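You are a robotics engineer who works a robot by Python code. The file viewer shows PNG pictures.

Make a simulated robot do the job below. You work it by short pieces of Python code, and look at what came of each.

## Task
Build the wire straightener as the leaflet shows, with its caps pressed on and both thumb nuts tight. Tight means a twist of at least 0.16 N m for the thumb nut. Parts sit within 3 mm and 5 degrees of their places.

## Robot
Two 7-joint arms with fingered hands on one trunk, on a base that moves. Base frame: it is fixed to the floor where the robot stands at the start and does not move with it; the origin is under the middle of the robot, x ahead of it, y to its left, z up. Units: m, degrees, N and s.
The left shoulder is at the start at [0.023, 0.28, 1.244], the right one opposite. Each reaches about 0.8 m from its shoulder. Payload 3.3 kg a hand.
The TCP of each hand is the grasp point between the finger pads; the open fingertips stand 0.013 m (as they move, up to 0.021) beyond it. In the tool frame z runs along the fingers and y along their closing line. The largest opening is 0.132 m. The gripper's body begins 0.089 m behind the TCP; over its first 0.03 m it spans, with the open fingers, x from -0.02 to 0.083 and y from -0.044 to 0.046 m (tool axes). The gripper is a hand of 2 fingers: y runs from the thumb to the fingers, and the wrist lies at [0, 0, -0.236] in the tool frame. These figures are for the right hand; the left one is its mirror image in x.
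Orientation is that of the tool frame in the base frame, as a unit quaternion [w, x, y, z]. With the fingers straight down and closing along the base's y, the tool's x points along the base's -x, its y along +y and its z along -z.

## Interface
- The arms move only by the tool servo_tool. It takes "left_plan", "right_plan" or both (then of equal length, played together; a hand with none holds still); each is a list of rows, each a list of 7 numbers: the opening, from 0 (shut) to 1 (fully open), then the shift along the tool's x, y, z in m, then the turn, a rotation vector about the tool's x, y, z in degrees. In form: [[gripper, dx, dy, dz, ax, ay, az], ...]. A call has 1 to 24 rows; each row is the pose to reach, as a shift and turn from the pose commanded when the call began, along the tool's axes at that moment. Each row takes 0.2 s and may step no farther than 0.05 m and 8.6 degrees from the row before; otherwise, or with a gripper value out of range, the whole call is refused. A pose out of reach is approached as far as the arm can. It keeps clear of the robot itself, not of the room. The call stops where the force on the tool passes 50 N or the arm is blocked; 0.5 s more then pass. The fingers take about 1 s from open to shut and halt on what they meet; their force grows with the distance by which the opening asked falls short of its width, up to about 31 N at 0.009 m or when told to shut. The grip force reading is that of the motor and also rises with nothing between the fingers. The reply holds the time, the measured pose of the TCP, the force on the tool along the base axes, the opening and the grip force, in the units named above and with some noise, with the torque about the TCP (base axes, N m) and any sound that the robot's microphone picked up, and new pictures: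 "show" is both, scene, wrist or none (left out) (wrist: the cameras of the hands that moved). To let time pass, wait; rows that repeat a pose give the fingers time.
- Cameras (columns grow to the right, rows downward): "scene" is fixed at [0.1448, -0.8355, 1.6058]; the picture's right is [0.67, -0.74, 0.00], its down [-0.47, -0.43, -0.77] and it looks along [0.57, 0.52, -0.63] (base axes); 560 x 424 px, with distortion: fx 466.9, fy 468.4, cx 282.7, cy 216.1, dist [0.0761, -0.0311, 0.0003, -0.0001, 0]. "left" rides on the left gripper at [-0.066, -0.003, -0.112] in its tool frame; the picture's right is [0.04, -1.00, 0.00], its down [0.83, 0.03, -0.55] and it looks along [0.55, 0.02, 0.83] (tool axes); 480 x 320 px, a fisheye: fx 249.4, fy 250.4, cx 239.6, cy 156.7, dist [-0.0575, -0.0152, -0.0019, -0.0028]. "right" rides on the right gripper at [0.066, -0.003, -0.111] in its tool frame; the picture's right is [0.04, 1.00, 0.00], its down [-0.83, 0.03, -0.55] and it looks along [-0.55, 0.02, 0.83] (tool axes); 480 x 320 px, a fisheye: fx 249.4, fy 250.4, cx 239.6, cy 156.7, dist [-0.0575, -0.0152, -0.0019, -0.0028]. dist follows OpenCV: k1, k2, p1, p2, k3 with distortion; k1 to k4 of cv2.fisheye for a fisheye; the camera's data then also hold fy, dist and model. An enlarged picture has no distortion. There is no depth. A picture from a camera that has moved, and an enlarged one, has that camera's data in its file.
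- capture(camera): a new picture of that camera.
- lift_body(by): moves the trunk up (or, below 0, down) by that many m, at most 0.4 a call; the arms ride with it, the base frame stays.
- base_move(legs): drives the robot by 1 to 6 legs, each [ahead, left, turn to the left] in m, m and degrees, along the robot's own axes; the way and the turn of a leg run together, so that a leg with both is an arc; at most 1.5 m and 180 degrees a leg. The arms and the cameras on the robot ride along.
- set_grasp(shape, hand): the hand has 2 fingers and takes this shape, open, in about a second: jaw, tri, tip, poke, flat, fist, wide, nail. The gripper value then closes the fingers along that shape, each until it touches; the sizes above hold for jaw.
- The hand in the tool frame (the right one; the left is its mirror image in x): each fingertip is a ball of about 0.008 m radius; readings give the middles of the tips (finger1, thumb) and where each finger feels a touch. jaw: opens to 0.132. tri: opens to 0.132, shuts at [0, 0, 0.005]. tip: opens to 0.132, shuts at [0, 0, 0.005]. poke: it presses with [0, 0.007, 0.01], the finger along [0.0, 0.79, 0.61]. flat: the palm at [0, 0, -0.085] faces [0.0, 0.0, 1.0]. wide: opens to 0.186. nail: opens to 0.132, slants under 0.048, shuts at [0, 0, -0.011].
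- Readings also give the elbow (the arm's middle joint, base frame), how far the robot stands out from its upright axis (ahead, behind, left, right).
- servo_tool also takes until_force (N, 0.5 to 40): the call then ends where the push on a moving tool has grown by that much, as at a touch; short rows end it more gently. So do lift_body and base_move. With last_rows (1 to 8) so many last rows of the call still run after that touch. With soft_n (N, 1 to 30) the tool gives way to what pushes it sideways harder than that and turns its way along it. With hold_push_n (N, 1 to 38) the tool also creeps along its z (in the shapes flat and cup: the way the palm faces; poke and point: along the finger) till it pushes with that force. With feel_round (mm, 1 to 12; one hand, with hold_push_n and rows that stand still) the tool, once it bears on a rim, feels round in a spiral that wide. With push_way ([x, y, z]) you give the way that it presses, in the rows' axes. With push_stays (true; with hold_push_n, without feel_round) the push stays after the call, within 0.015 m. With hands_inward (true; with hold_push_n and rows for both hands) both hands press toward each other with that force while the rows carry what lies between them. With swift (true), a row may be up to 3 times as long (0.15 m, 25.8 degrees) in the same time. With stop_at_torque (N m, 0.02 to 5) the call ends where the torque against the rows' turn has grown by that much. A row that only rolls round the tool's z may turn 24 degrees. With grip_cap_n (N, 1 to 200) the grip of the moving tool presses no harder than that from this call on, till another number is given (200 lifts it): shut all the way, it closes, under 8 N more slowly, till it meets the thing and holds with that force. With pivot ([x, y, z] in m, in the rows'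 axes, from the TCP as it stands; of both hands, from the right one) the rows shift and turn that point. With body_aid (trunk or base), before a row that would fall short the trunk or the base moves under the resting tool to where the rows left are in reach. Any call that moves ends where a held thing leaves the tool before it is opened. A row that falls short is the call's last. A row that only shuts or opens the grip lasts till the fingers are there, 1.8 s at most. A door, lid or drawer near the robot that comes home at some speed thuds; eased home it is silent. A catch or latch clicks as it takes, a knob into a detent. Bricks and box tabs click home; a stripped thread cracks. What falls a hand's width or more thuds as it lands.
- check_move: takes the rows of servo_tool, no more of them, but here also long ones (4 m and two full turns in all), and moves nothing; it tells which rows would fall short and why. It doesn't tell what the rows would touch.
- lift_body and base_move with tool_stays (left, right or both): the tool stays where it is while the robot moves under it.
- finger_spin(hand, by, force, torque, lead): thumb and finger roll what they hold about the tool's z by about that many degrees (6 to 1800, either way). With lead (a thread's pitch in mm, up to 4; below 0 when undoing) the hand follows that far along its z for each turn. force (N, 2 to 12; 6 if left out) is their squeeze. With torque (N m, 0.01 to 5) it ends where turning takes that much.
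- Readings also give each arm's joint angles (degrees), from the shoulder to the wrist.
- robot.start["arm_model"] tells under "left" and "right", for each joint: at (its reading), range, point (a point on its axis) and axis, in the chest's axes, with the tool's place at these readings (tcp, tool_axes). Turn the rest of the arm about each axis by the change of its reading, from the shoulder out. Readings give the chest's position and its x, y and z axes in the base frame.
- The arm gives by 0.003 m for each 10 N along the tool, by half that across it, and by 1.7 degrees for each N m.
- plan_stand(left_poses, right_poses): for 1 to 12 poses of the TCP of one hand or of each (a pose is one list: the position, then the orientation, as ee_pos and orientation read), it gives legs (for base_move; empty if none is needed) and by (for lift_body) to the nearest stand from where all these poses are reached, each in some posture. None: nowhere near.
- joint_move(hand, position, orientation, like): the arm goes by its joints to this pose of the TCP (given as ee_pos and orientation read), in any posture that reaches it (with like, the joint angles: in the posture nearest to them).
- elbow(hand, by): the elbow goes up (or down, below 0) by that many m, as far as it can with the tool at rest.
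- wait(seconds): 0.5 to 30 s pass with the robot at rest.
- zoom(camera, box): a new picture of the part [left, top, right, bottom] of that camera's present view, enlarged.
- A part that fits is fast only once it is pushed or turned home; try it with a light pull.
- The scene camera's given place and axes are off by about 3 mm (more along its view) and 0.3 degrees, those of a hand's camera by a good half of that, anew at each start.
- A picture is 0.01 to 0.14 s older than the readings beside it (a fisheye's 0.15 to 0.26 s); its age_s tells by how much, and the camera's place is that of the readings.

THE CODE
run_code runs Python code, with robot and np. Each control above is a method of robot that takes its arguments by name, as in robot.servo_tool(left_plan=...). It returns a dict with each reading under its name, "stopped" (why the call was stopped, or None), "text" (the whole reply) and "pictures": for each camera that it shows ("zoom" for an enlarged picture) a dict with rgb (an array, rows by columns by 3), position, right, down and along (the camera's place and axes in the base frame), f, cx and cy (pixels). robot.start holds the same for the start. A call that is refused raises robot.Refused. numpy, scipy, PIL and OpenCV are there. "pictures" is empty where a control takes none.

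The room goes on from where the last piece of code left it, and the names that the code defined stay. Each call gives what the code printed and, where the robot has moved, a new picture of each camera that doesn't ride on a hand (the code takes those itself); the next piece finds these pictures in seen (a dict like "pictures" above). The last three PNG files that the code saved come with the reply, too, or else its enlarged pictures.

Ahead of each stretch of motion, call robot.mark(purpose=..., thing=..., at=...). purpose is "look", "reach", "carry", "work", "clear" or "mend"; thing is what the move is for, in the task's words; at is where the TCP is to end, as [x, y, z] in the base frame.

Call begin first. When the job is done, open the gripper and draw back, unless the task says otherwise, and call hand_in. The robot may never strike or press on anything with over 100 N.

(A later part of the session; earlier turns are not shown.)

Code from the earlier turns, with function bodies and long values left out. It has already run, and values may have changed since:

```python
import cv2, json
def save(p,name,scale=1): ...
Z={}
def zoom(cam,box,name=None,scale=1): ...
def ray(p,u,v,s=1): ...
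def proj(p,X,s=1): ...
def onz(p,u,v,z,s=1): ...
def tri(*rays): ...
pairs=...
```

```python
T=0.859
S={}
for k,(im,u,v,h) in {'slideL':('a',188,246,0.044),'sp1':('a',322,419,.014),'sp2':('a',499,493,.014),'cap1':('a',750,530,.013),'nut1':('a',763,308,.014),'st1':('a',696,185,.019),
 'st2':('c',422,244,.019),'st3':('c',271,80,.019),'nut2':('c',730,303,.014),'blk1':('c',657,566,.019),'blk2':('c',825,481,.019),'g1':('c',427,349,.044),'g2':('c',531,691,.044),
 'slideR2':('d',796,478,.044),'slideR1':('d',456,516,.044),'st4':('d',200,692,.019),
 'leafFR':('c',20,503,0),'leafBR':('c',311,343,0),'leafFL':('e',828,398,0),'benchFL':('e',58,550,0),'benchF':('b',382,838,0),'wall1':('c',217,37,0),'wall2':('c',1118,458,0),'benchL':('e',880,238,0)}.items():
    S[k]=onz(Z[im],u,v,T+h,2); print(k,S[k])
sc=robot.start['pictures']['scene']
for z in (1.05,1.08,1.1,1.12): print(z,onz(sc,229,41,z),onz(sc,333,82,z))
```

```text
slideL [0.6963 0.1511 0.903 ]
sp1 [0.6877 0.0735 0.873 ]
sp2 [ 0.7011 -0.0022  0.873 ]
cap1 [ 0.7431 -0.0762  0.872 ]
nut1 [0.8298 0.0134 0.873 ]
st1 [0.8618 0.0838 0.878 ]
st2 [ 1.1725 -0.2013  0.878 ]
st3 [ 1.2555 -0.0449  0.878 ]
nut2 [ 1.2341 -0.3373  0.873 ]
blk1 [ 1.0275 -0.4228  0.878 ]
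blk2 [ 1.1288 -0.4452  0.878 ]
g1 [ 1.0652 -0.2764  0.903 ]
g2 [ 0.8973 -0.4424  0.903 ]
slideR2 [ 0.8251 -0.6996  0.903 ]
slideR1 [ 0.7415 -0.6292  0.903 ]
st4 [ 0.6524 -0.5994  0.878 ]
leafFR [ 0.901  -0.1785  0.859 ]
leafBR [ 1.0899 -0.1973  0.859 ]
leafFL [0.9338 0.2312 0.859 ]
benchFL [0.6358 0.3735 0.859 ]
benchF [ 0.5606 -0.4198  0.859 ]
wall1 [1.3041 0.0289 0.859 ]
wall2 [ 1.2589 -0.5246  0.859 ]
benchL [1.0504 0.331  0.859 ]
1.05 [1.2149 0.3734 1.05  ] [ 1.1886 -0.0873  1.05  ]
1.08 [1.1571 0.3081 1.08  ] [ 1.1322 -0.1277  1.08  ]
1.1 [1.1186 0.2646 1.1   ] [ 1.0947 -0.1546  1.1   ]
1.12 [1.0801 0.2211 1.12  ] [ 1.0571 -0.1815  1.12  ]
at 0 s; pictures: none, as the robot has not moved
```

```python
from scipy.spatial.transform import Rotation as Rot
def q2R(q): return Rot.from_quat([q[1],q[2],q[3],q[0]]).as_matrix()
def R2q(R):
    x,y,z,w=Rot.from_matrix(R).as_quat(); return [float(w),float(x),float(y),float(z)]
RD=np.array([[-1,0,0],[0,1,0],[0,0,-1.]])
def Rdown(yaw,tilt=0,tdir=None):
    R=Rot.from_euler('z',yaw,degrees=True).as_matrix()@RD
    if tilt:
        a=np.radians(yaw if tdir is None else tdir)
        R=Rot.from_rotvec(np.radians(tilt)*np.array([np.sin(a),-np.cos(a),0])).as_matrix()@R
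    return R
def pose(p,R): return [float(x) for x in p]+R2q(R)
for k in ('st3','nut2','st2','blk2','g1','slideR2'):
    p=S[k].copy(); p[2]=0.87
    for h in ('right','left'):
        r=robot.plan_stand(**{h+'_poses':[pose(p,Rdown(-5))]})
        print(k,h,{a:b for a,b in r.items() if a not in('pictures',)})
wl=robot.start['pictures']['left']
for z in (0.05,0.15,0.25,0.3): print(z,onz(wl,540,80,z,2),onz(wl,420,130,z,2),onz(wl,650,130,z,2))
wr=robot.start['pictures']['right']
print(onz(wr,110,375,T,2),onz(wr,180,530,T,2), onz(wr,305,305,0,2),onz(wr,320,188,0,2),onz(wr,735,246,0,2))
```

```text
st3 right {'stopped': None, 'text': 'legs: [[0.45, -0.075, 0.0], [0.0, 0.0, 90.0]]\nby: -0.1', 'legs': [[0.45, -0.075, 0.0], [0.0, 0.0, 90.0]], 'by': -0.1}
st3 left {'stopped': None, 'text': 'legs: [[0.45, 0.0, 0.0], [0.0, 0.0, -90.0]]\nby: -0.1', 'legs': [[0.45, 0.0, 0.0], [0.0, 0.0, -90.0]], 'by': -0.1}
nut2 right {'stopped': None, 'text': 'legs: [[0.45, -0.225, 0.0], [0.0, 0.0, 60.0]]\nby: -0.1', 'legs': [[0.45, -0.225, 0.0], [0.0, 0.0, 60.0]], 'by': -0.1}
nut2 left {'stopped': None, 'text': 'legs: [[0.45, -0.3, 0.0], [0.0, 0.0, -90.0]]\nby: -0.1', 'legs': [[0.45, -0.3, 0.0], [0.0, 0.0, -90.0]], 'by': -0.1}
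st2 right {'stopped': None, 'text': 'legs: [[0.45, -0.075, 0.0], [0.0, 0.0, 60.0]]\nby: -0.1', 'legs': [[0.45, -0.075, 0.0], [0.0, 0.0, 60.0]], 'by': -0.1}
st2 left {'stopped': None, 'text': 'legs: [[0.45, -0.15, 0.0], [0.0, 0.0, -90.0]]\nby: -0.1', 'legs': [[0.45, -0.15, 0.0], [0.0, 0.0, -90.0]], 'by': -0.1}
blk2 right {'stopped': None, 'text': 'legs: [[0.45, -0.225, 0.0], [0.0, 0.0, 60.0]]\nby: -0.1', 'legs': [[0.45, -0.225, 0.0], [0.0, 0.0, 60.0]], 'by': -0.1}
blk2 left {'stopped': None, 'text': 'legs: [[0.45, -0.45, 0.0], [0.0, 0.0, -60.0]]\nby: -0.1', 'legs': [[0.45, -0.45, 0.0], [0.0, 0.0, -60.0]], 'by': -0.1}
g1 right {'stopped': None, 'text': 'legs: [[0.45, -0.075, 0.0], [0.0, 0.0, 30.0]]\nby: -0.1', 'legs': [[0.45, -0.075, 0.0], [0.0, 0.0, 30.0]], 'by': -0.1}
g1 left {'stopped': None, 'text': 'legs: [[0.45, -0.15, 0.0], [0.0, 0.0, -60.0]]\nby: -0.1', 'legs': [[0.45, -0.15, 0.0], [0.0, 0.0, -60.0]], 'by': -0.1}
slideR2 right {'stopped': None, 'text': 'legs: [[0.45, -0.15, 0.0]]\nby: -0.1', 'legs': [[0.45, -0.15, 0.0]], 'by': -0.1}
slideR2 left {'stopped': None, 'text': 'legs: [[0.375, -0.6, 0.0], [0.0, 0.0, -30.0]]\nby: -0.1', 'legs': [[0.375, -0.6, 0.0], [0.0, 0.0, -30.0]], 'by': -0.1}
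0.05 [ 0.26   -0.0191  0.05  ] [0.1473 0.2653 0.05  ] [ 0.1442 -0.293   0.05  ]
0.15 [ 0.2714 -0.0077  0.15  ] [0.1685 0.2522 0.15  ] [ 0.1657 -0.258   0.15  ]
0.25 [0.2829 0.0037 0.25  ] [0.1897 0.2391 0.25  ] [ 0.1871 -0.223   0.25  ]
0.3 [0.2887 0.0093 0.3   ] [0.2003 0.2325 0.3   ] [ 0.1978 -0.2055  0.3   ]
[ 0.4996 -0.9213  0.859 ] [ 0.8755 -0.974   0.859 ] [ 0.9427 -0.9598  0.    ] [ 0.5709 -0.869   0.    ] [0.6783 0.3286 0.    ]
at 0 s; pictures: scene
```

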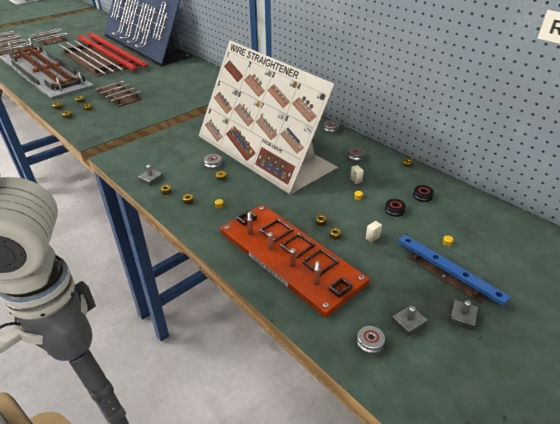

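```python
Z['lb']=zoom('left',[180,25,380,260],'lb.png',2)
Z['rb']=zoom('right',[270,0,470,110],'rb.png',2)
Z['rr']=zoom('right',[0,150,160,320],'rr.png',2)
for u,v in ((559,423),(559,300),(559,240),(450,423),(380,423)): print(u,v,onz(sc,u,v,T))
```

```text
559 423 [ 0.7296 -0.9059  0.859 ]
559 300 [ 0.9969 -0.8223  0.859 ]
559 240 [ 1.1851 -0.7621  0.859 ]
450 423 [ 0.6109 -0.7794  0.859 ]
380 423 [ 0.5343 -0.6968  0.859 ]
at 0 s; pictures: lb.png, rb.png, rr.png
```

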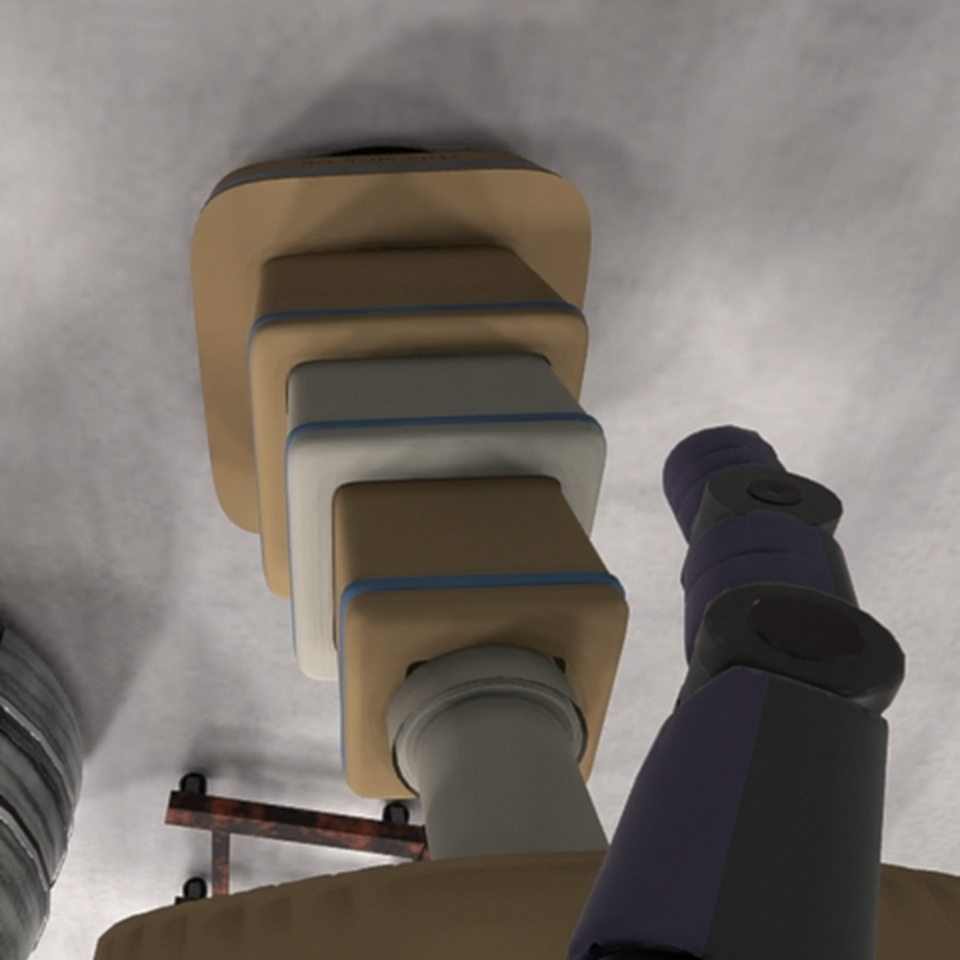

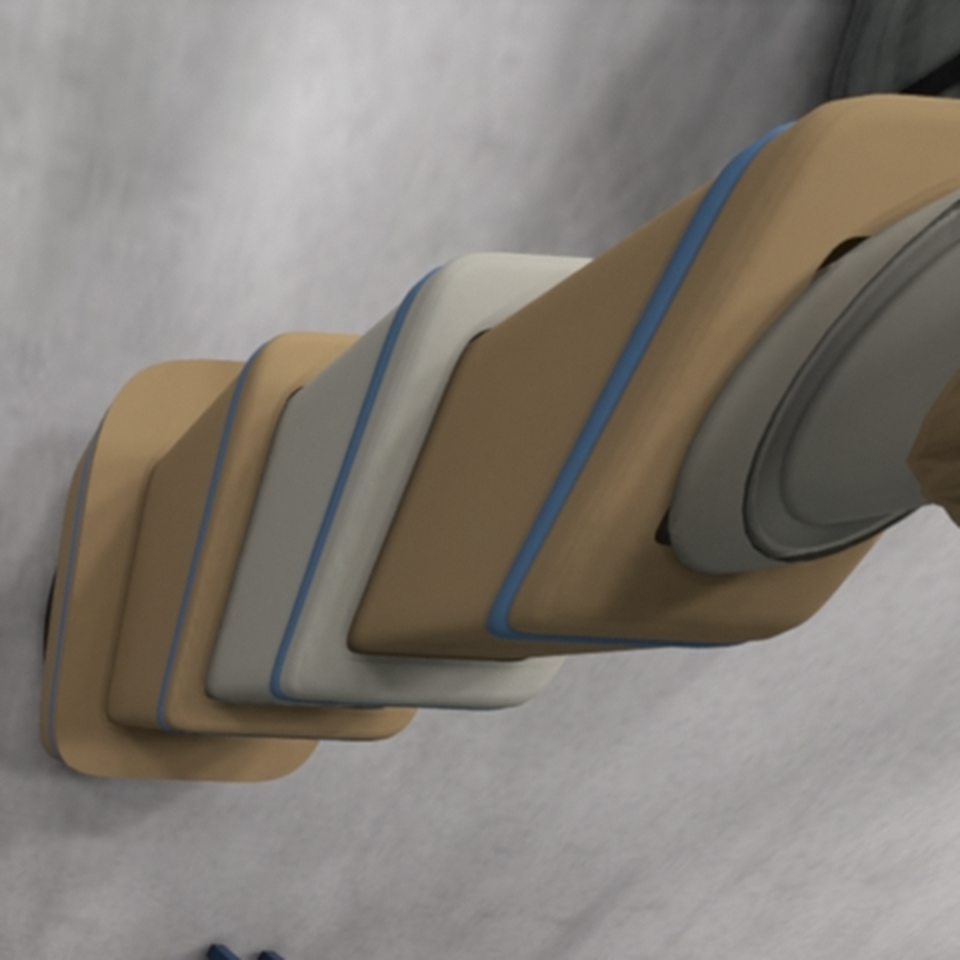

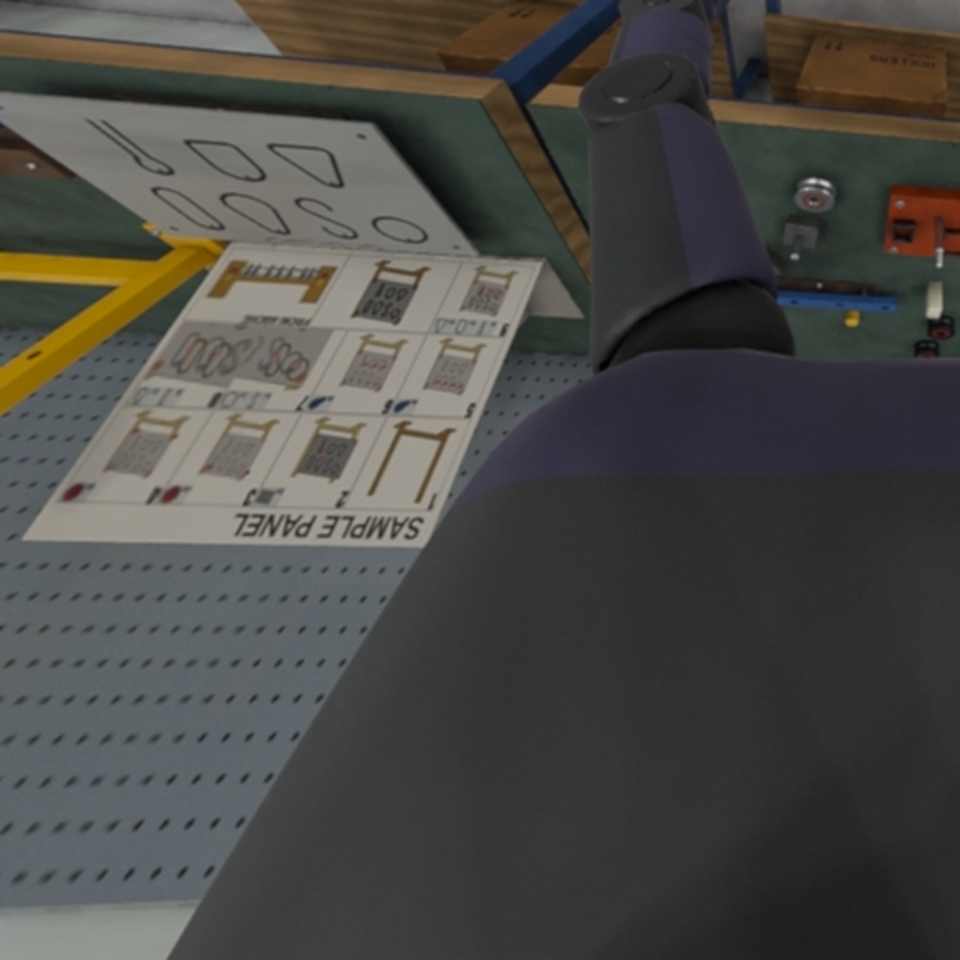

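```python
for k,(a,b) in {'top FR':((618,585),(497,630)),'mid FR':((598,425),(276,695)),'low FR':((580,313),(161,724)),'base FR':((570,182),(55,752))}.items():
    print(k,*tri(ray(Z['lb'],*a,2),ray(Z['rb'],*b,2)))
AM=robot.start['arm_model']
def fk(h,q,full=False):
    m=AM[h]; R=np.eye(3); t=np.zeros(3); ax=[];pt=[]
    for i in range(7):
        a=np.array(m['axis'][i]);a=a/np.linalg.norm(a); p=np.array(m['point'][i])
        ax.append(R@a); pt.append(R@p+t)
        th=np.radians(q[i]-m['at'][i]); K=np.array([[0,-a[2],a[1]],[a[2],0,-a[0]],[-a[1],a[0],0]])
        Ri=np.eye(3)+np.sin(th)*K+(1-np.cos(th))*K@K
        t=R@(p-Ri@p)+t; R=R@Ri
    P=R@np.array(m['tcp'])+t; RR=R@np.array(m['tool_axes']).T
    return (P,RR,np.array(ax),np.array(pt)) if full else (P,RR)
for h in ('left','right'):
    P,RR,ax,pt=fk(h,AM[h]['at'],True)
    print(h,np.linalg.norm(pt[3]-pt[1]),np.linalg.norm(pt[5]-pt[3]),np.linalg.norm(P-pt[5]))
    P,RR,ax,pt=fk(h,[0,0,0,2,0,0,0],True); print(P,RR,pt,ax,sep='\n')
```

```text
top FR [ 0.091  -0.0851  0.8035] [0.19, 0.19]
mid FR [ 0.126  -0.1212  0.6347] [0.6, 0.6]
low FR [ 0.1585 -0.1578  0.4492] [0.37, 0.37]
base FR [ 0.2223 -0.231   0.1269] [4.92, 4.92]
left 0.29254567164803513 0.24113187263404232 0.236346757963802
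[ 0.0362  0.2806 -0.7961]
[[-0.0001  0.9993  0.0381]
 [ 1.      0.0001 -0.0006]
 [-0.0006  0.0381 -0.9993]]
[[ 0.0161  0.2151  0.0008]
 [ 0.0161  0.2811  0.0008]
 [ 0.0164  0.2811 -0.0865]
 [ 0.0453  0.281  -0.2903]
 [ 0.0245  0.2808 -0.4893]
 [ 0.0272  0.2808 -0.56  ]
 [ 0.0293  0.2808 -0.6149]]
[[ 0.     -1.      0.0007]
 [ 1.      0.      0.0032]
 [-0.0032  0.0006  1.    ]
 [ 0.0001 -1.      0.0006]
 [ 0.9993  0.0001  0.0382]
 [ 0.0001 -1.      0.0007]
 [-0.0381  0.0006  0.9993]]
right 0.29250220511989306 0.22582993601380666 0.23634495975163083
[ 0.0362 -0.2799 -0.7957]
[[-0.0001  0.9993  0.038 ]
 [ 1.      0.0002 -0.0008]
 [-0.0008  0.0381 -0.9993]]
[[ 0.0161 -0.2132  0.0011]
 [ 0.0161 -0.2793  0.0012]
 [ 0.0164 -0.2793 -0.0862]
 [ 0.0454 -0.2796 -0.2899]
 [ 0.0246 -0.2797 -0.4888]
 [ 0.0273 -0.2798 -0.5595]
 [ 0.0293 -0.2798 -0.6145]]
[[ 0.     -1.      0.0007]
 [-1.     -0.     -0.0031]
 [ 0.0031 -0.0007 -1.    ]
 [ 0.0001 -1.      0.0007]
 [-0.9993 -0.0001 -0.0381]
 [ 0.0002 -1.      0.0008]
 [ 0.038  -0.0008 -0.9993]]
at 0 s; pictures: none, as the robot has not moved
```

```python
from scipy.optimize import least_squares
def Rz(a): return Rot.from_euler('z',a,degrees=True).as_matrix()
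CH0=np.array(robot.start['chest axes']).T
def chest(stand):
    x,y,hd,lift=stand
    return np.array([x,y,0])+Rz(hd)@np.array([0.0067+0.003,0,1.2424+lift]),Rz(hd)@CH0
def ik(h,stand,P,R,q0=None,w=0.02,it=80):
    c,C=chest(stand); Pc=C.T@(np.array(P)-c); Rc=C.T@R
    rg=np.array(AM[h]['range']); lo,hi=rg[:,0]+2,rg[:,1]-2
    q=np.clip(np.array(AM[h]['at'] if q0 is None else q0,float),lo,hi)
    mid=(lo+hi)/2; half=(hi-lo)/2
    for i in range(it):
        p,r,ax,pt=fk(h,q,True)
        e=np.r_[Pc-p,0.25*Rot.from_matrix(Rc@r.T).as_rotvec()]
        J=np.vstack([np.cross(ax,p-pt).T,0.25*ax.T])
        s=(q-mid)/half
        W=np.ones(7)
        for _ in range(3):
            Jw=J*W; Ji=Jw.T@np.linalg.inv(Jw@Jw.T+1e-4*np.eye(6))
            dq=W*(Ji@e)+(W*((np.eye(7)-Ji@Jw)@(-w*s**5*3)) if i<it-10 else 0)
            bad=((q>=hi-1e-6)&(dq>0))|((q<=lo+1e-6)&(dq<0))
            if not bad.any(): break
            W[bad]=0
        dq=np.degrees(dq); m=np.abs(dq).max()
        if m>12: dq*=12/m
        q=np.clip(q+dq,lo,hi)
    p,r,ax,pt=fk(h,q,True)
    err=np.linalg.norm(Pc-p)*1000, np.degrees(np.linalg.norm(Rot.from_matrix(Rc@r.T).as_rotvec()))
    return q,err,pt@C.T+c
def show_ik(h,stand,items,q0=None):
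    for n,P,R in items:
        q,e,pt=ik(h,stand,P,R,q0); print(f'{h[0]} {n:10s}',np.round(q).astype(int),'err %.0fmm %.0fdeg'%e,'elbow',pt[3].round(2))
A=(0.412,-0.27,-5.3,0)
for yaw in (85,-95):
    print(yaw)
    show_ik('right',A,[('R1',(0.741,-0.629,.89),Rdown(yaw)),('R2',(0.825,-0.7,.89),Rdown(yaw)),('pk2',(0.755,-0.336,.9),Rdown(yaw)),('pk3',(0.75,-0.41,.97),Rdown(yaw)),('sp3',(0.866,-0.311,.87),Rdown(yaw)),('p4',(0.69,-0.44,.97),Rdown(yaw)),('p3',(0.696,-0.366,.89),Rdown(yaw))])
    show_ik('left',A,[('L',(0.696,0.151,.89),Rdown(yaw)),('pk1',(0.762,-0.264,.9),Rdown(yaw)),('sp2',(0.70,0,.87),Rdown(yaw)),('p1',(0.709,-0.222,.97),Rdown(yaw)),('p2',(0.703,-0.294,.89),Rdown(yaw)),('st1',(0.862,0.084,.87),Rdown(yaw))])
```

```text
85
r R1         [113 -21 139 111  46   7   6] err 0mm 0deg elbow [ 0.68 -0.49  1.33]
r R2         [ 98 -10 118  74  66  14  25] err 0mm 0deg elbow [ 0.7  -0.55  1.27]
r pk2        [ 79 -21 145   4  82  52 102] err 71mm 11deg elbow [ 0.69 -0.49  1.16]
r pk3        [105 -21 145  46  82  45  75] err 81mm 17deg elbow [ 0.69 -0.49  1.29]
r sp3        [ 80 -21 145   4  69  50  91] err 29mm 7deg elbow [ 0.69 -0.49  1.17]
r p4         [132 -21 145 133  59   8  -4] err 73mm 20deg elbow [ 0.64 -0.48  1.41]
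r p3         [108 -21 145 107  67   6  13] err 106mm 28deg elbow [ 0.69 -0.49  1.3 ]
l L          [  95   82 -107  126  -79   -7  -47] err 0mm 0deg elbow [0.56 0.29 1.24]
l pk1        [ 101   -6 -113   89  -66   10    6] err 0mm 0deg elbow [ 0.74 -0.08  1.28]
l sp2        [  95   48 -117  133  -70  -14   -8] err 0mm 0deg elbow [0.69 0.19 1.25]
l p1         [ 115    2 -110  115  -63   14   23] err 0mm 0deg elbow [ 0.73 -0.03  1.35]
l p2         [  99  -13 -111   94  -66    6   17] err 0mm 0deg elbow [ 0.73 -0.11  1.27]
l st1        [  94   47 -113   84  -70    4  -52] err 0mm 0deg elbow [0.7  0.18 1.24]
-95
r R1         [119 -10 145 117  39   3 170] err 21mm 7deg elbow [ 0.68 -0.54  1.36]
r R2         [115   2 145  93  36  17 170] err 29mm 9deg elbow [ 0.68 -0.6   1.34]
r pk2        [110 -21 145 122  72 -12 170] err 125mm 32deg elbow [ 0.69 -0.49  1.31]
r pk3        [129 -21 145 131  63   0 170] err 93mm 25deg elbow [ 0.65 -0.48  1.39]
r sp3        [102 -21 145 103  70 -19 170] err 146mm 41deg elbow [ 0.7  -0.49  1.28]
r p4         [132 -21 145 139  58   3 170] err 74mm 20deg elbow [ 0.64 -0.48  1.41]
r p3         [110 -21 145 129  69 -11 170] err 108mm 27deg elbow [ 0.69 -0.49  1.31]
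l L          [ 101   50 -129  142  -82  -23 -170] err 49mm 19deg elbow [0.69 0.2  1.26]
l pk1        [ 109  -11 -126   92  -50   17 -167] err 0mm 0deg elbow [ 0.73 -0.09  1.32]
l sp2        [ 113   25 -145  138  -48  -17 -170] err 17mm 6deg elbow [0.73 0.09 1.32]
l p1         [ 119    0 -114  116  -57   16 -156] err 0mm 0deg elbow [ 0.72 -0.04  1.37]
l p2         [ 105  -16 -119   96  -56   11 -158] err 0mm 0deg elbow [ 0.72 -0.12  1.3 ]
l st1        [ 112   23 -145  118  -56  -13 -170] err 74mm 24deg elbow [0.74 0.08 1.32]
at 0 s; pictures: none, as the robot has not moved
```

```python
# archive of sharp scene tiles while the view is free
TILES=[]
for x0 in range(120,500,60):
    for y0 in range(100,360,45):
        TILES.append(zoom('scene',[x0,y0,min(x0+80,560),y0+60]))
def sview(P,half=0.06,src=None):
    uv=proj(sc,P)[0]; return zoom('scene',[uv[0]-40,uv[1]-30,uv[0]+40,uv[1]+30])
Z['sR1']=sview(S['slideR1']-[0,0,.02]); save(Z['sR1'],'sR1.png',2)
Z['sR2']=sview(S['slideR2']-[0,0,.02]); save(Z['sR2'],'sR2.png',2)
Z['sL']=sview(S['slideL']-[0,0,.02]); save(Z['sL'],'sL.png',2)
```

```text
at 0 s; pictures: sR1.png, sR2.png, sL.png
```

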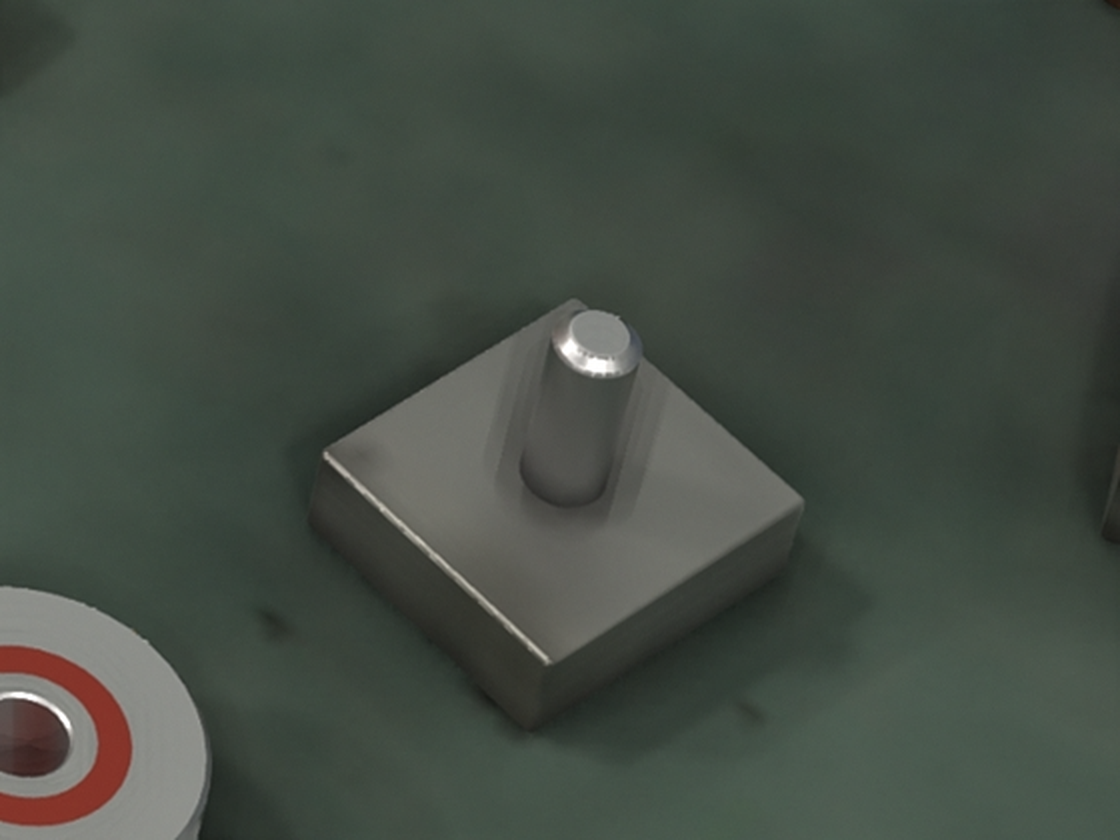

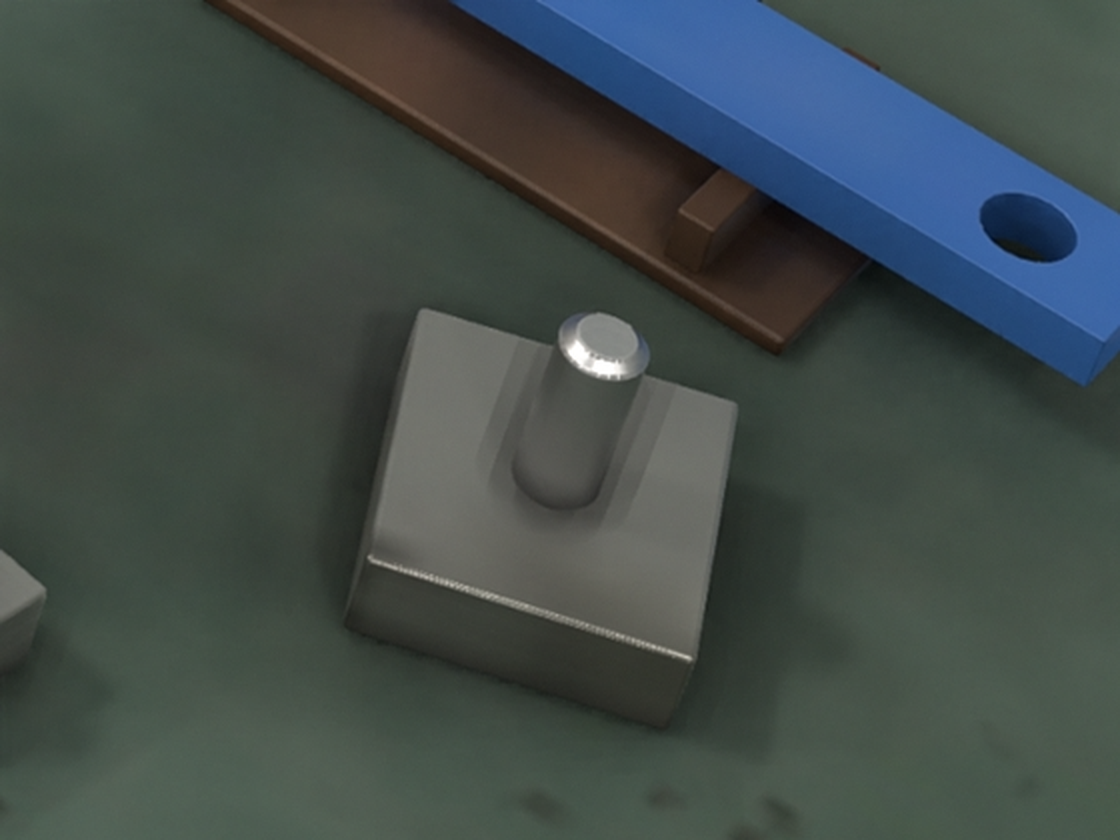

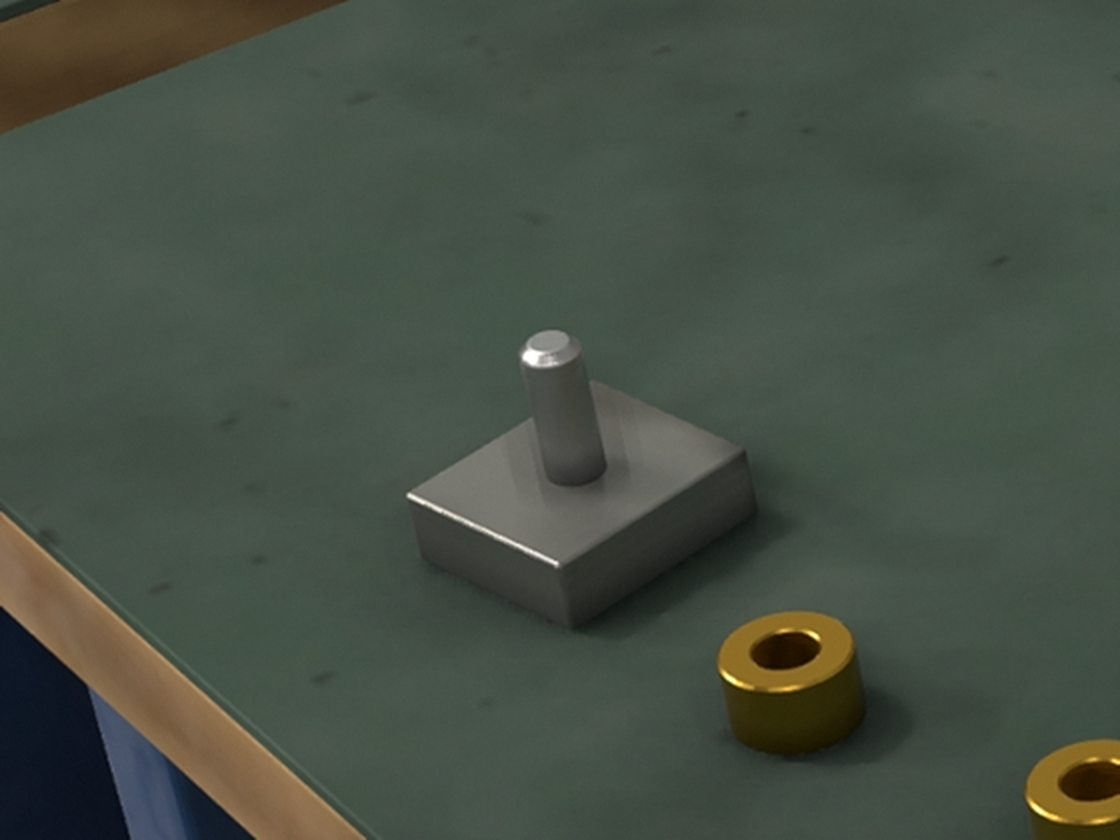

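```python
QN=[100,20,-100,105,-65,10,0]
show_ik('right',A,[('R1',(0.741,-0.629,.89),Rdown(85)),('R2',(0.825,-0.7,.89),Rdown(85)),('pk2',(0.755,-0.336,.9),Rdown(85)),('pk3',(0.75,-0.41,.97),Rdown(85)),('sp3',(0.866,-0.311,.87),Rdown(85)),('p4',(0.69,-0.44,.97),Rdown(85)),('p3',(0.696,-0.366,.89),Rdown(85)),('st4',(0.652,-0.6,.87),Rdown(85))],QN)
def quad(p,pts,z,s=2):
    P=np.array([onz(p,u,v,z,s) for u,v in pts]); c=P.mean(0)
    e=[P[(i+1)%4]-P[i] for i in range(4)]
    print('c',c,'len',[round(np.linalg.norm(x)*1000,1) for x in e],'ang',[round(np.degrees(np.arctan2(x[1],x[0])),1) for x in e]); return c
def height(p,top,bot,zb,s=2):
    B=onz(p,*bot,zb,s); X,e=tri(ray(p,*top,s),(B,np.array([0,0,1.]))); return X[2]-zb
print('h',height(Z['sR1'],(550,664),(530,729),T),height(Z['sL'],(559,567),(571,627),T))
c=quad(Z['sR1'],[(325,452),(550,664),(805,502),(574,297)],T+.015); print(tri(ray(Z['sR1'],600,332,2),(c,np.array([0,0,1.]))))
c=quad(Z['sR2'],[(368,558),(694,660),(739,403),(421,308)],T+.015); print(tri(ray(Z['sR2'],606,336,2),(c,np.array([0,0,1.]))))
c=quad(Z['sL'],[(406,495),(559,567),(746,451),(594,381)],T+.015); print(tri(ray(Z['sL'],549,341,2),(c,np.array([0,0,1.]))))
print('plate h',height(Z['b'],(763,790),(759,826),T))
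quad(Z['b'],[(74,245),(763,790),(1045,571),(348,92)],T+.016)
for pts in ([(331,257),(428,327),(551,254),(449,184)],[(463,353),(569,430),(692,353),(584,277)],[(607,461),(724,542),(846,460),(729,378)]): quad(Z['b'],pts,T+.022)
for pts in ([(179,174),(233,211),(313,167),(259,128)],[(779,624),(853,674),(935,614),(862,562)]): quad(Z['b'],pts,T+.027)
```

```text
r R1         [  99   47 -114  108  -71    0  -31] err 0mm 0deg elbow [ 0.61 -0.77  1.26]
r R2         [  96   40 -115   72  -71   10  -58] err 0mm 0deg elbow [ 0.63 -0.74  1.25]
r pk2        [ 100   -7 -113   88  -66   10    5] err 0mm 0deg elbow [ 0.7  -0.52  1.28]
r pk3        [ 114    8 -113  106  -65   17    6] err 0mm 0deg elbow [ 0.68 -0.59  1.35]
r sp3        [  95  -21 -133   48  -56   32  -12] err 25mm 1deg elbow [ 0.69 -0.45  1.24]
r p4         [ 115   16 -111  125  -65   11   17] err 0mm 0deg elbow [ 0.67 -0.63  1.35]
r p3         [ 100   -1 -113  109  -65    2   17] err 0mm 0deg elbow [ 0.7  -0.55  1.28]
r st4        [  94   51 -115  131  -71  -13  -13] err 0mm 0deg elbow [ 0.59 -0.78  1.24]
h 0.014493988710355565 0.014157032715112705
c [ 0.7412 -0.6302  0.874 ] len [np.float64(43.0), np.float64(49.1), np.float64(43.6), np.float64(49.0)] ang [np.float64(-104.3), np.float64(-14.3), np.float64(75.8), np.float64(166.4)]
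(array([ 0.7412, -0.63  ,  0.9047]), [0.14, 0.14])
c [ 0.8249 -0.7005  0.874 ] len [np.float64(43.4), np.float64(49.3), np.float64(43.8), np.float64(49.2)] ang [np.float64(-71.6), np.float64(17.6), np.float64(108.6), np.float64(-161.9)]
(array([ 0.8249, -0.7003,  0.9044]), [0.18, 0.18])
c [0.6954 0.1501 0.874 ] len [np.float64(42.8), np.float64(48.5), np.float64(43.1), np.float64(48.9)] ang [np.float64(-82.6), np.float64(6.6), np.float64(97.0), np.float64(-173.0)]
(array([0.6954, 0.1501, 0.9047]), [0.05, 0.05])
plate h 0.01720888074103455
c [ 0.724  -0.3361  0.875 ] len [np.float64(345.5), np.float64(133.6), np.float64(347.0), np.float64(133.9)] ang [np.float64(-95.0), np.float64(-5.5), np.float64(84.9), np.float64(175.2)]
c [ 0.7537 -0.2663  0.881 ] len [np.float64(51.9), np.float64(59.2), np.float64(54.7), np.float64(59.4)] ang [np.float64(-94.5), np.float64(-6.3), np.float64(85.2), np.float64(176.4)]
c [ 0.7475 -0.3373  0.881 ] len [np.float64(52.9), np.float64(58.4), np.float64(54.5), np.float64(59.2)] ang [np.float64(-94.6), np.float64(-6.8), np.float64(84.5), np.float64(174.8)]
c [ 0.7411 -0.4091  0.881 ] len [np.float64(52.6), np.float64(57.6), np.float64(54.5), np.float64(59.6)] ang [np.float64(-93.2), np.float64(-6.9), np.float64(84.6), np.float64(175.0)]
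c [ 0.7365 -0.1838  0.886 ] len [np.float64(30.3), np.float64(38.1), np.float64(31.7), np.float64(39.4)] ang [np.float64(-92.8), np.float64(-6.0), np.float64(84.7), np.float64(176.2)]
c [ 0.7091 -0.487   0.886 ] len [np.float64(29.8), np.float64(37.7), np.float64(30.7), np.float64(39.2)] ang [np.float64(-92.0), np.float64(-6.6), np.float64(85.1), np.float64(174.8)]
at 0 s; pictures: none, as the robot has not moved
```

```python
PY=-5.2
U=Rz(PY)@np.array([1,0,0.]); V=Rz(PY)@np.array([0,1,0.])
EDGE=np.array([0.5606,-0.4198,0])
def stand_at(v,gap,hd,lift=0):
    c=np.array([0.724,-0.335,0]); d=(c-EDGE)@U
    p=c-U*(d+gap)+V*v; return (round(p[0],3),round(p[1],3),hd,lift)
def margin(h,stand,P,R,q0=QN):
    q,e,pt=ik(h,stand,P,R,q0,it=40)
    if e[0]>1 or e[1]>0.5: return -e[0]-e[1]
    rg=np.array(AM[h]['range']); m=np.minimum(q-rg[:,0],rg[:,1]-q); m[3]=min(q[3]-25,144-q[3]); return m.min()
RA=[((0.741,-0.629,.89),76),((0.825,-0.7,.89),108),((0.748,-0.337,.9),85),((0.741,-0.41,.97),85),((0.866,-0.311,.87),85),((0.69,-0.44,.97),85),((0.696,-0.366,.89),85)]
LA=[((0.696,0.151,.89),97),((0.754,-0.266,.9),85),((0.70,0,.87),85),((0.709,-0.222,.97),85),((0.703,-0.294,.89),85),((0.703,-0.294,.97),85)]
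res=[]
for v in (0.02,0.05,0.08,0.11):
  for hd in (-5,3,10,18):
    for lift in (0,):
        st=stand_at(v,0.15,hd,lift)
        m=[margin('right',st,P,Rdown(y)) for P,y in RA]+[margin('left',st,P,Rdown(y)) for P,y in LA]
        print(v,st,np.round(m).astype(int),round(min(m)))
```

```text
0.02 (np.float64(0.422), np.float64(-0.287), -5, 0) [ 13  15  14  17 -29  18  18   5  17   9  18  13  14] -29
0.02 (np.float64(0.422), np.float64(-0.287), 3, 0) [10 13 17 17 10  8 17  9 10 14 19  5  7] 5
0.02 (np.float64(0.422), np.float64(-0.287), 10, 0) [ 7  9 17 15 16 -5 17 12  2 16 14 -4 -2] -5
0.02 (np.float64(0.422), np.float64(-0.287), 18, 0) [  4   6  17   5  16 -29  10  15 -19  17   6 -23 -22] -29
0.05 (np.float64(0.425), np.float64(-0.258), -5, 0) [13 15 17 17 -3 14 18  5 14  9 19  7  9] -3
0.05 (np.float64(0.425), np.float64(-0.258), 3, 0) [ 9 12 17 16 16  4 17  9  5 15 15 -2  2] -2
0.05 (np.float64(0.425), np.float64(-0.258), 10, 0) [  6   9  17  11  16 -15  13  12 -10  17   9 -18 -17] -18
0.05 (np.float64(0.425), np.float64(-0.258), 18, 0) [  5   5  16  -3  16 -40   4  15 -32  18   2 -38 -38] -40
0.08 (np.float64(0.427), np.float64(-0.228), -5, 0) [12 15 17 16  8 11 17  6  8  9 17  2  3] 2
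0.08 (np.float64(0.427), np.float64(-0.228), 3, 0) [  8  12  17  15  16  -2  16  10  -5  16   9 -16 -15] -16
0.08 (np.float64(0.427), np.float64(-0.228), 10, 0) [  5   8  16   7  16 -24   8  13 -24  17   3 -33 -33] -33
0.08 (np.float64(0.427), np.float64(-0.228), 18, 0) [  6   5  13 -12  16 -48  -5  15 -47  18 -16 -53 -81] -81
0.11 (np.float64(0.43), np.float64(-0.198), -5, 0) [ 11  15  17  15  16   9  17   6   2  11  11 -12 -10] -12
0.11 (np.float64(0.43), np.float64(-0.198), 3, 0) [  8  12  17  13  16  -8  12  11 -20  16   4 -32 -31] -32
0.11 (np.float64(0.43), np.float64(-0.198), 10, 0) [  5   8  16   4  16 -30   4  13 -39  17 -11 -49 -50] -50
0.11 (np.float64(0.43), np.float64(-0.198), 18, 0) [  10    6    8  -19   16  -54  -17   16  -62   18  -31  -69 -106] -106
at 0 s; pictures: none, as the robot has not moved
```

```python
ST={'last':robot.start}
def upd(r,pr=True,hands=('left','right')):
    ST['last']=r
    if pr:
        print('t',r.get('clock'),'stopped:',r.get('stopped'))
        for h in hands:
            if h+'_ee_pos' in r:
                R=q2R(r[h+'_orientation']); yaw=np.degrees(np.arctan2(-R[0,1],R[1,1])); tilt=np.degrees(np.arccos(np.clip(-R[2,2],-1,1)))
                print(h[0],r[h+'_ee_pos'],'yaw %.1f tilt %.1f'%(yaw,tilt),'F',r[h+'_wrist_force'],'M',r[h+'_ft_torque'],'open',r[h+'_opening'],'g',r[h+'_grasp_force'],'q',r[h+'_joint angles'])
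    return r
A=(0.415,-0.29,2,0)
Pw=np.array([0.741,-0.63,1.02]); Pl=Rz(-A[2])@(Pw-[A[0],A[1],0])
q,e,pt=ik('right',(0,0,0,0),Pl,Rdown(76-A[2]),QN); print(Pl,q,e,pt[3])
robot.mark(purpose='reach',thing='slide block',at=[float(x) for x in Pl])
try:
    r=upd(robot.joint_move(hand='right',position=[float(x) for x in Pl],orientation=R2q(Rdown(76-A[2])),like=[float(x) for x in q])); print(r['text'])
except robot.Refused as ex: print('refused',ex)
```

```text
[ 0.3139 -0.3512  1.02  ] [ 130.4484   55.0133 -121.8619  125.5944  -78.8854   18.5835   -7.8151] (np.float64(3.002224531865041e-13), np.float64(5.990400071825844e-14)) [ 0.1791 -0.504   1.3506]
refused it found no way there; nothing moved
at 0 s; pictures: scene
```

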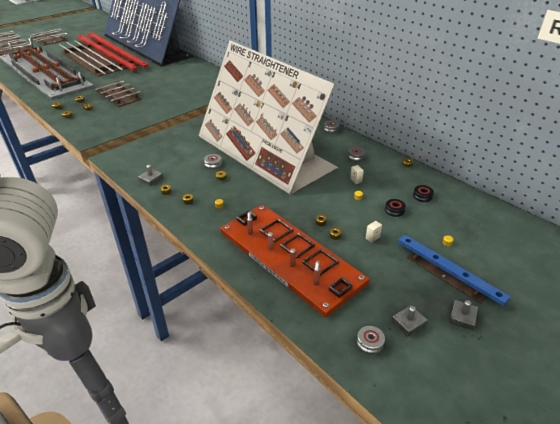

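```python
def jdev(h,qa,qb,n=21):
    Ps=np.array([fk(h,np.array(qa)+(np.array(qb)-qa)*t)[0] for t in np.linspace(0,1,n)])
    a,b=Ps[0],Ps[-1]; d=b-a; t=np.clip((Ps-a)@d/max(d@d,1e-9),0,1)
    return np.linalg.norm(Ps-(a+t[:,None]*d),axis=1).max(), min(a[2],b[2])-Ps[:,2].min()
def ik_fix3(h,stand,P,R,j3,q0):
    c,C=chest(stand); Pc=C.T@(np.array(P)-c); Rc=C.T@R
    def f(x):
        q=np.r_[x[:2],j3,x[2:]]; p,r=fk(h,q); return np.r_[Pc-p,0.25*Rot.from_matrix(Rc@r.T).as_rotvec()]
    s=least_squares(f,np.r_[q0[:2],q0[3:]]); return np.r_[s.x[:2],j3,s.x[2:]],np.linalg.norm(s.fun)
q0=np.array(robot.start['right_joint angles'])
qf=q.copy()
print('direct',jdev('right',q0,qf))
for P in ([0.314,-0.351,1.02],[0.38,-0.45,0.98],[0.35,-0.55,1.0],[0.42,-0.5,1.0]):
    print(P); qq=qf.copy()
    for j3 in (-120,-100,-80,-60,-40,-20,0,20,40):
        qq,e=ik_fix3('right',(0,0,0,0),P,Rdown(74),j3,qq)
        print('  ',np.round(qq).astype(int),round(e,4),np.round(jdev('right',q0,qq),3),np.round(jdev('right',qq,qf),3))
```

```text
direct (np.float64(0.6431350886281876), np.float64(0.0))
[0.314, -0.351, 1.02]
   [ 129   55 -120  126  -80   18   -8] 0.0 [0.643 0.   ] [0. 0.]
   [ 115   58 -100  125  -92   16   -9] 0.0 [0.64 0.  ] [0.002 0.   ]
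   [ 100   58  -80  124 -102   14   -9] 0.0 [0.633 0.   ] [0.007 0.   ]
   [  86   55  -60  123 -114   12   -9] 0.0 [0.623 0.   ] [0.014 0.   ]
   [  74   48  -40  122 -128    8   -9] 0.0 [0.609 0.   ] [0.024 0.   ]
   [  65   37  -20  120 -146    4   -6] 0.0 [0.592 0.   ] [0.044 0.   ]
   [  61   19    0  119 -171    1   -1] 0.0 [0.574 0.   ] [0.079 0.   ]
   [  65   -1   20  119 -198    1    7] 0.0 [0.557 0.   ] [0.128 0.   ]
   [  74  -16   40  121 -223    6   12] 0.0 [0.543 0.   ] [0.181 0.   ]
[0.38, -0.45, 0.98]
   [ 117   58 -120   94  -82   13  -41] 0.0 [0.703 0.   ] [0.015 0.   ]
   [ 104   60 -100   91  -92    7  -44] 0.0 [0.699 0.   ] [0.024 0.   ]
   [  92   60  -80   88 -101    0  -46] 0.0 [0.69 0.  ] [0.036 0.   ]
   [  80   57  -60   85 -110   -8  -46] 0.0 [0.677 0.   ] [0.052 0.   ]
   [  70   52  -40   81 -121  -17  -46] 0.0 [0.662 0.   ] [0.075 0.   ]
   [  64   44  -20   76 -136  -30  -41] 0.0 [0.646 0.   ] [0.106 0.   ]
   [  64   31    0   67 -160  -45  -26] 0.0 [0.633 0.   ] [0.145 0.   ]
   [  67   17   20   66 -197  -46    5] 0.0 [0.614 0.   ] [0.168 0.   ]
   [  71    5   40   75 -223  -31   21] 0.0 [0.581 0.   ] [0.187 0.   ]
[0.35, -0.55, 1.0]
   [ 121   68 -120   79  -91   11  -65] 0.0 [0.722 0.   ] [0.036 0.   ]
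   [ 108   69 -100   77  -98    5  -67] 0.0 [0.716 0.   ] [0.048 0.   ]
   [  96   69  -80   74 -104   -2  -69] 0.0 [0.706 0.   ] [0.062 0.   ]
   [  84   67  -60   70 -111  -10  -69] 0.0 [0.692 0.   ] [0.079 0.   ]
   [  74   63  -40   66 -120  -21  -69] 0.0 [0.676 0.   ] [0.102 0.   ]
   [  69   56  -20   59 -132  -35  -65] 0.0 [0.662 0.   ] [0.136 0.   ]
   [  72   46    0   42 -154  -58  -51] 0.0 [0.66 0.  ] [0.183 0.   ]
   [  76   33   20   40 -204  -60    1] 0.0 [0.64 0.  ] [0.182 0.   ]
   [  77   23   40   56 -225  -39   16] 0.0 [0.598 0.   ] [0.191 0.   ]
[0.42, -0.5, 1.0]
   [ 114   51 -120   67  -85   18  -61] 0.0 [0.736 0.   ] [0.027 0.   ]
   [ 105   53 -100   62  -95    7  -66] 0.0 [0.738 0.   ] [0.044 0.   ]
   [  96   52  -80   57 -103   -5  -69] 0.0 [0.734 0.   ] [0.067 0.   ]
   [  88   50  -60   50 -111  -19  -70] 0.0 [0.726 0.   ] [0.096 0.   ]
   [  83   45  -40   42 -119  -35  -70] 0.0 [0.715 0.   ] [0.133 0.   ]
   [  82   40  -20   28 -127  -58  -69] 0.0 [0.705 0.   ] [0.184 0.   ]
   [  89   36    0    2 -126  -89  -74] 0.0 [0.702 0.   ] [0.262 0.   ]
   [  91   38   20  -12 -118 -113  -82] 0.0 [0.675 0.   ] [0.325 0.   ]
   [  90   40   40  -19 -113 -133  -85] 0.0 [0.634 0.   ] [0.365 0.   ]
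at 0 s; pictures: none, as the robot has not moved
```

```python
from scipy.optimize import minimize
rg=np.array(AM['right']['range'])
def path_pts(qa,qb,n=9): return np.array([fk('right',np.array(qa)+(np.array(qb)-qa)*t)[0] for t in np.linspace(0,1,n)])
def cost(qm,qf):
    c=0
    for a,b in ((q0,qm),(qm,qf)):
        Ps=path_pts(a,b); A_,B_=Ps[0],Ps[-1]; d=B_-A_; t=np.clip((Ps-A_)@d/max(d@d,1e-9),0,1)
        dev=np.linalg.norm(Ps-(A_+t[:,None]*d),axis=1).max(); sink=min(A_[2],B_[2])-Ps[:,2].min()
        c+=np.linalg.norm(np.diff(Ps,axis=0),axis=1).sum()+50*max(0,dev-0.16)+50*max(0,sink-0.03)+np.abs(a-b).max()/500
        c+=50*max(0,Ps[:,0].max()-0.46)+20*max(0,Ps[:,1].max()+0.25)
    return c
best=[]
rng=np.random.default_rng(0)
for k in range(8):
    x0=np.array([40,15,0,60,0,-60,20.])+rng.normal(0,15,7)
    s=minimize(cost,x0,args=(qf,),method='Powell',bounds=[(a+8,b-8) for a,b in rg],options=dict(maxfev=1500))
    best.append((s.fun,s.x)); P,R=fk('right',s.x)
    print(round(s.fun,2),s.x.round(),P+[0.007,0,1.2424],R[:,2].round(2),np.round(jdev('right',q0,s.x),3),np.round(jdev('right',s.x,qf),3))
```

```text
4.37 [134. 119.  -2. 136. -61. 107. 112.] [ 0.0041 -0.2899  1.2589] [ 0.55  0.63 -0.55] [0.202 0.   ] [0.161 0.   ]
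18.26 [138.  33.  78.  15. -37. -96. -82.] [ 0.4153 -0.4519  1.6746] [0.64 0.71 0.31] [0.362 0.   ] [0.221 0.   ]
8.6 [ -8. 116.  19.  25. -44. -43. 133.] [ 0.1156 -0.9846  1.406 ] [-0.23 -0.96 -0.19] [0.167 0.007] [0.265 0.01 ]
4.74 [128. 126. -31. 136. -26. 107.  83.] [ 0.0138 -0.2954  1.2629] [ 0.29  0.71 -0.64] [0.204 0.   ] [0.161 0.   ]
12.49 [-58.  85.  64.  54. -20. -68. -86.] [ 0.135  -0.9835  1.1712] [-0.32 -0.92 -0.2 ] [0.16 0.04] [0.274 0.047]
4.65 [131. 139. -27. 136. -30. 107.  87.] [ 0.0088 -0.2951  1.2598] [ 0.48  0.71 -0.51] [0.203 0.   ] [0.161 0.   ]
4.32 [146. 114. -10. 136. -67. 107. 104.] [ 0.0039 -0.2915  1.2574] [ 0.52  0.69 -0.5 ] [0.201 0.   ] [0.161 0.   ]
4.45 [145. 125. -20. 136. -54. 107.  94.] [ 0.0057 -0.2935  1.2579] [ 0.5   0.73 -0.47] [0.202 0.   ] [0.161 0.   ]
at 0 s; pictures: none, as the robot has not moved
```

```python
def costn(x,qf,n):
    vs=[q0]+[x[7*i:7*i+7] for i in range(n)]+([qf] if qf is not None else [])
    c=0
    for a,b in zip(vs[:-1],vs[1:]):
        Ps=path_pts(a,b,7); A_,B_=Ps[0],Ps[-1]; d=B_-A_; t=np.clip((Ps-A_)@d/max(d@d,1e-9),0,1)
        dev=np.linalg.norm(Ps-(A_+t[:,None]*d),axis=1).max(); sink=min(A_[2],B_[2])-Ps[:,2].min()
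        c+=np.linalg.norm(np.diff(Ps,axis=0),axis=1).sum()+200*max(0,dev-0.15)**2+200*max(0,sink-0.02)**2+np.linalg.norm(a-b)/600
        c+=200*max(0,Ps[:,0].max()-0.46)**2+200*max(0,Ps[:,1].max()+0.3)**2
    return c
for n,x0 in ((2,[60,0,60,70,50,-40,40, 60,35,-50,70,-50,-40,0]),(2,[30,10,40,90,40,-70,60, 30,35,-40,90,-40,-70,0]),(1,[20,25,-10,90,-5,-80,20]),(1,[10,25,-10,60,-5,-60,20])):
    s=minimize(costn,np.array(x0,float),args=(qf,n),method='SLSQP',bounds=[(a+8,b-8) for a,b in rg]*n,options=dict(maxiter=150,eps=1e-2,ftol=1e-7))
    print('cost',round(s.fun,2)); vs=[q0]+[s.x[7*i:7*i+7] for i in range(n)]+[qf]
    for a,b in zip(vs[:-1],vs[1:]):
        P,R=fk('right',b); print('  ',b.round(),P+[0.007,0,1.2424],R[:,2].round(2),np.round(jdev('right',a,b),3))
```

```text
cost 1.99
   [  31.    3.   51.  124.   76. -107.   33.] [ 0.3973 -0.563   1.0305] [ 0.87 -0.24 -0.43] [0.156 0.   ]
   [  18.   58.  -34.  124.  -73. -107.    8.] [ 0.3998 -0.5106  0.9812] [ 0.66 -0.7  -0.28] [0.099 0.   ]
   [ 130.   55. -122.  126.  -79.   19.   -8.] [ 0.3151 -0.3513  1.0257] [ 0.02 -0.   -1.  ] [0.151 0.022]
cost 1.98
   [  33.   -9.   55.  133.   76. -107.   46.] [ 0.3974 -0.5078  1.0333] [ 0.92 -0.21 -0.34] [0.15 0.  ]
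   [  19.   52.  -37.  125.  -76. -107.   11.] [ 0.4067 -0.4601  0.9575] [ 0.72 -0.61 -0.34] [0.113 0.   ]
   [ 130.   55. -122.  126.  -79.   19.   -8.] [ 0.3151 -0.3513  1.0257] [ 0.02 -0.   -1.  ] [0.145 0.008]
cost 5.83
   [ -46.   94.   24.   76.   -1. -107.   20.] [ 0.2003 -0.8594  1.2096] [-0.43 -0.87  0.23] [0.191 0.025]
   [ 130.   55. -122.  126.  -79.   19.   -8.] [ 0.3151 -0.3513  1.0257] [ 0.02 -0.   -1.  ] [0.256 0.055]
cost 3.53
   [-58. 108.  92.  26. -76. -82.  20.] [ 0.1561 -0.8885  1.2022] [-0.48 -0.71 -0.51] [0.17 0.04]
   [ 130.   55. -122.  126.  -79.   19.   -8.] [ 0.3151 -0.3513  1.0257] [ 0.02 -0.   -1.  ] [0.214 0.01 ]
at 0 s; pictures: none, as the robot has not moved
```

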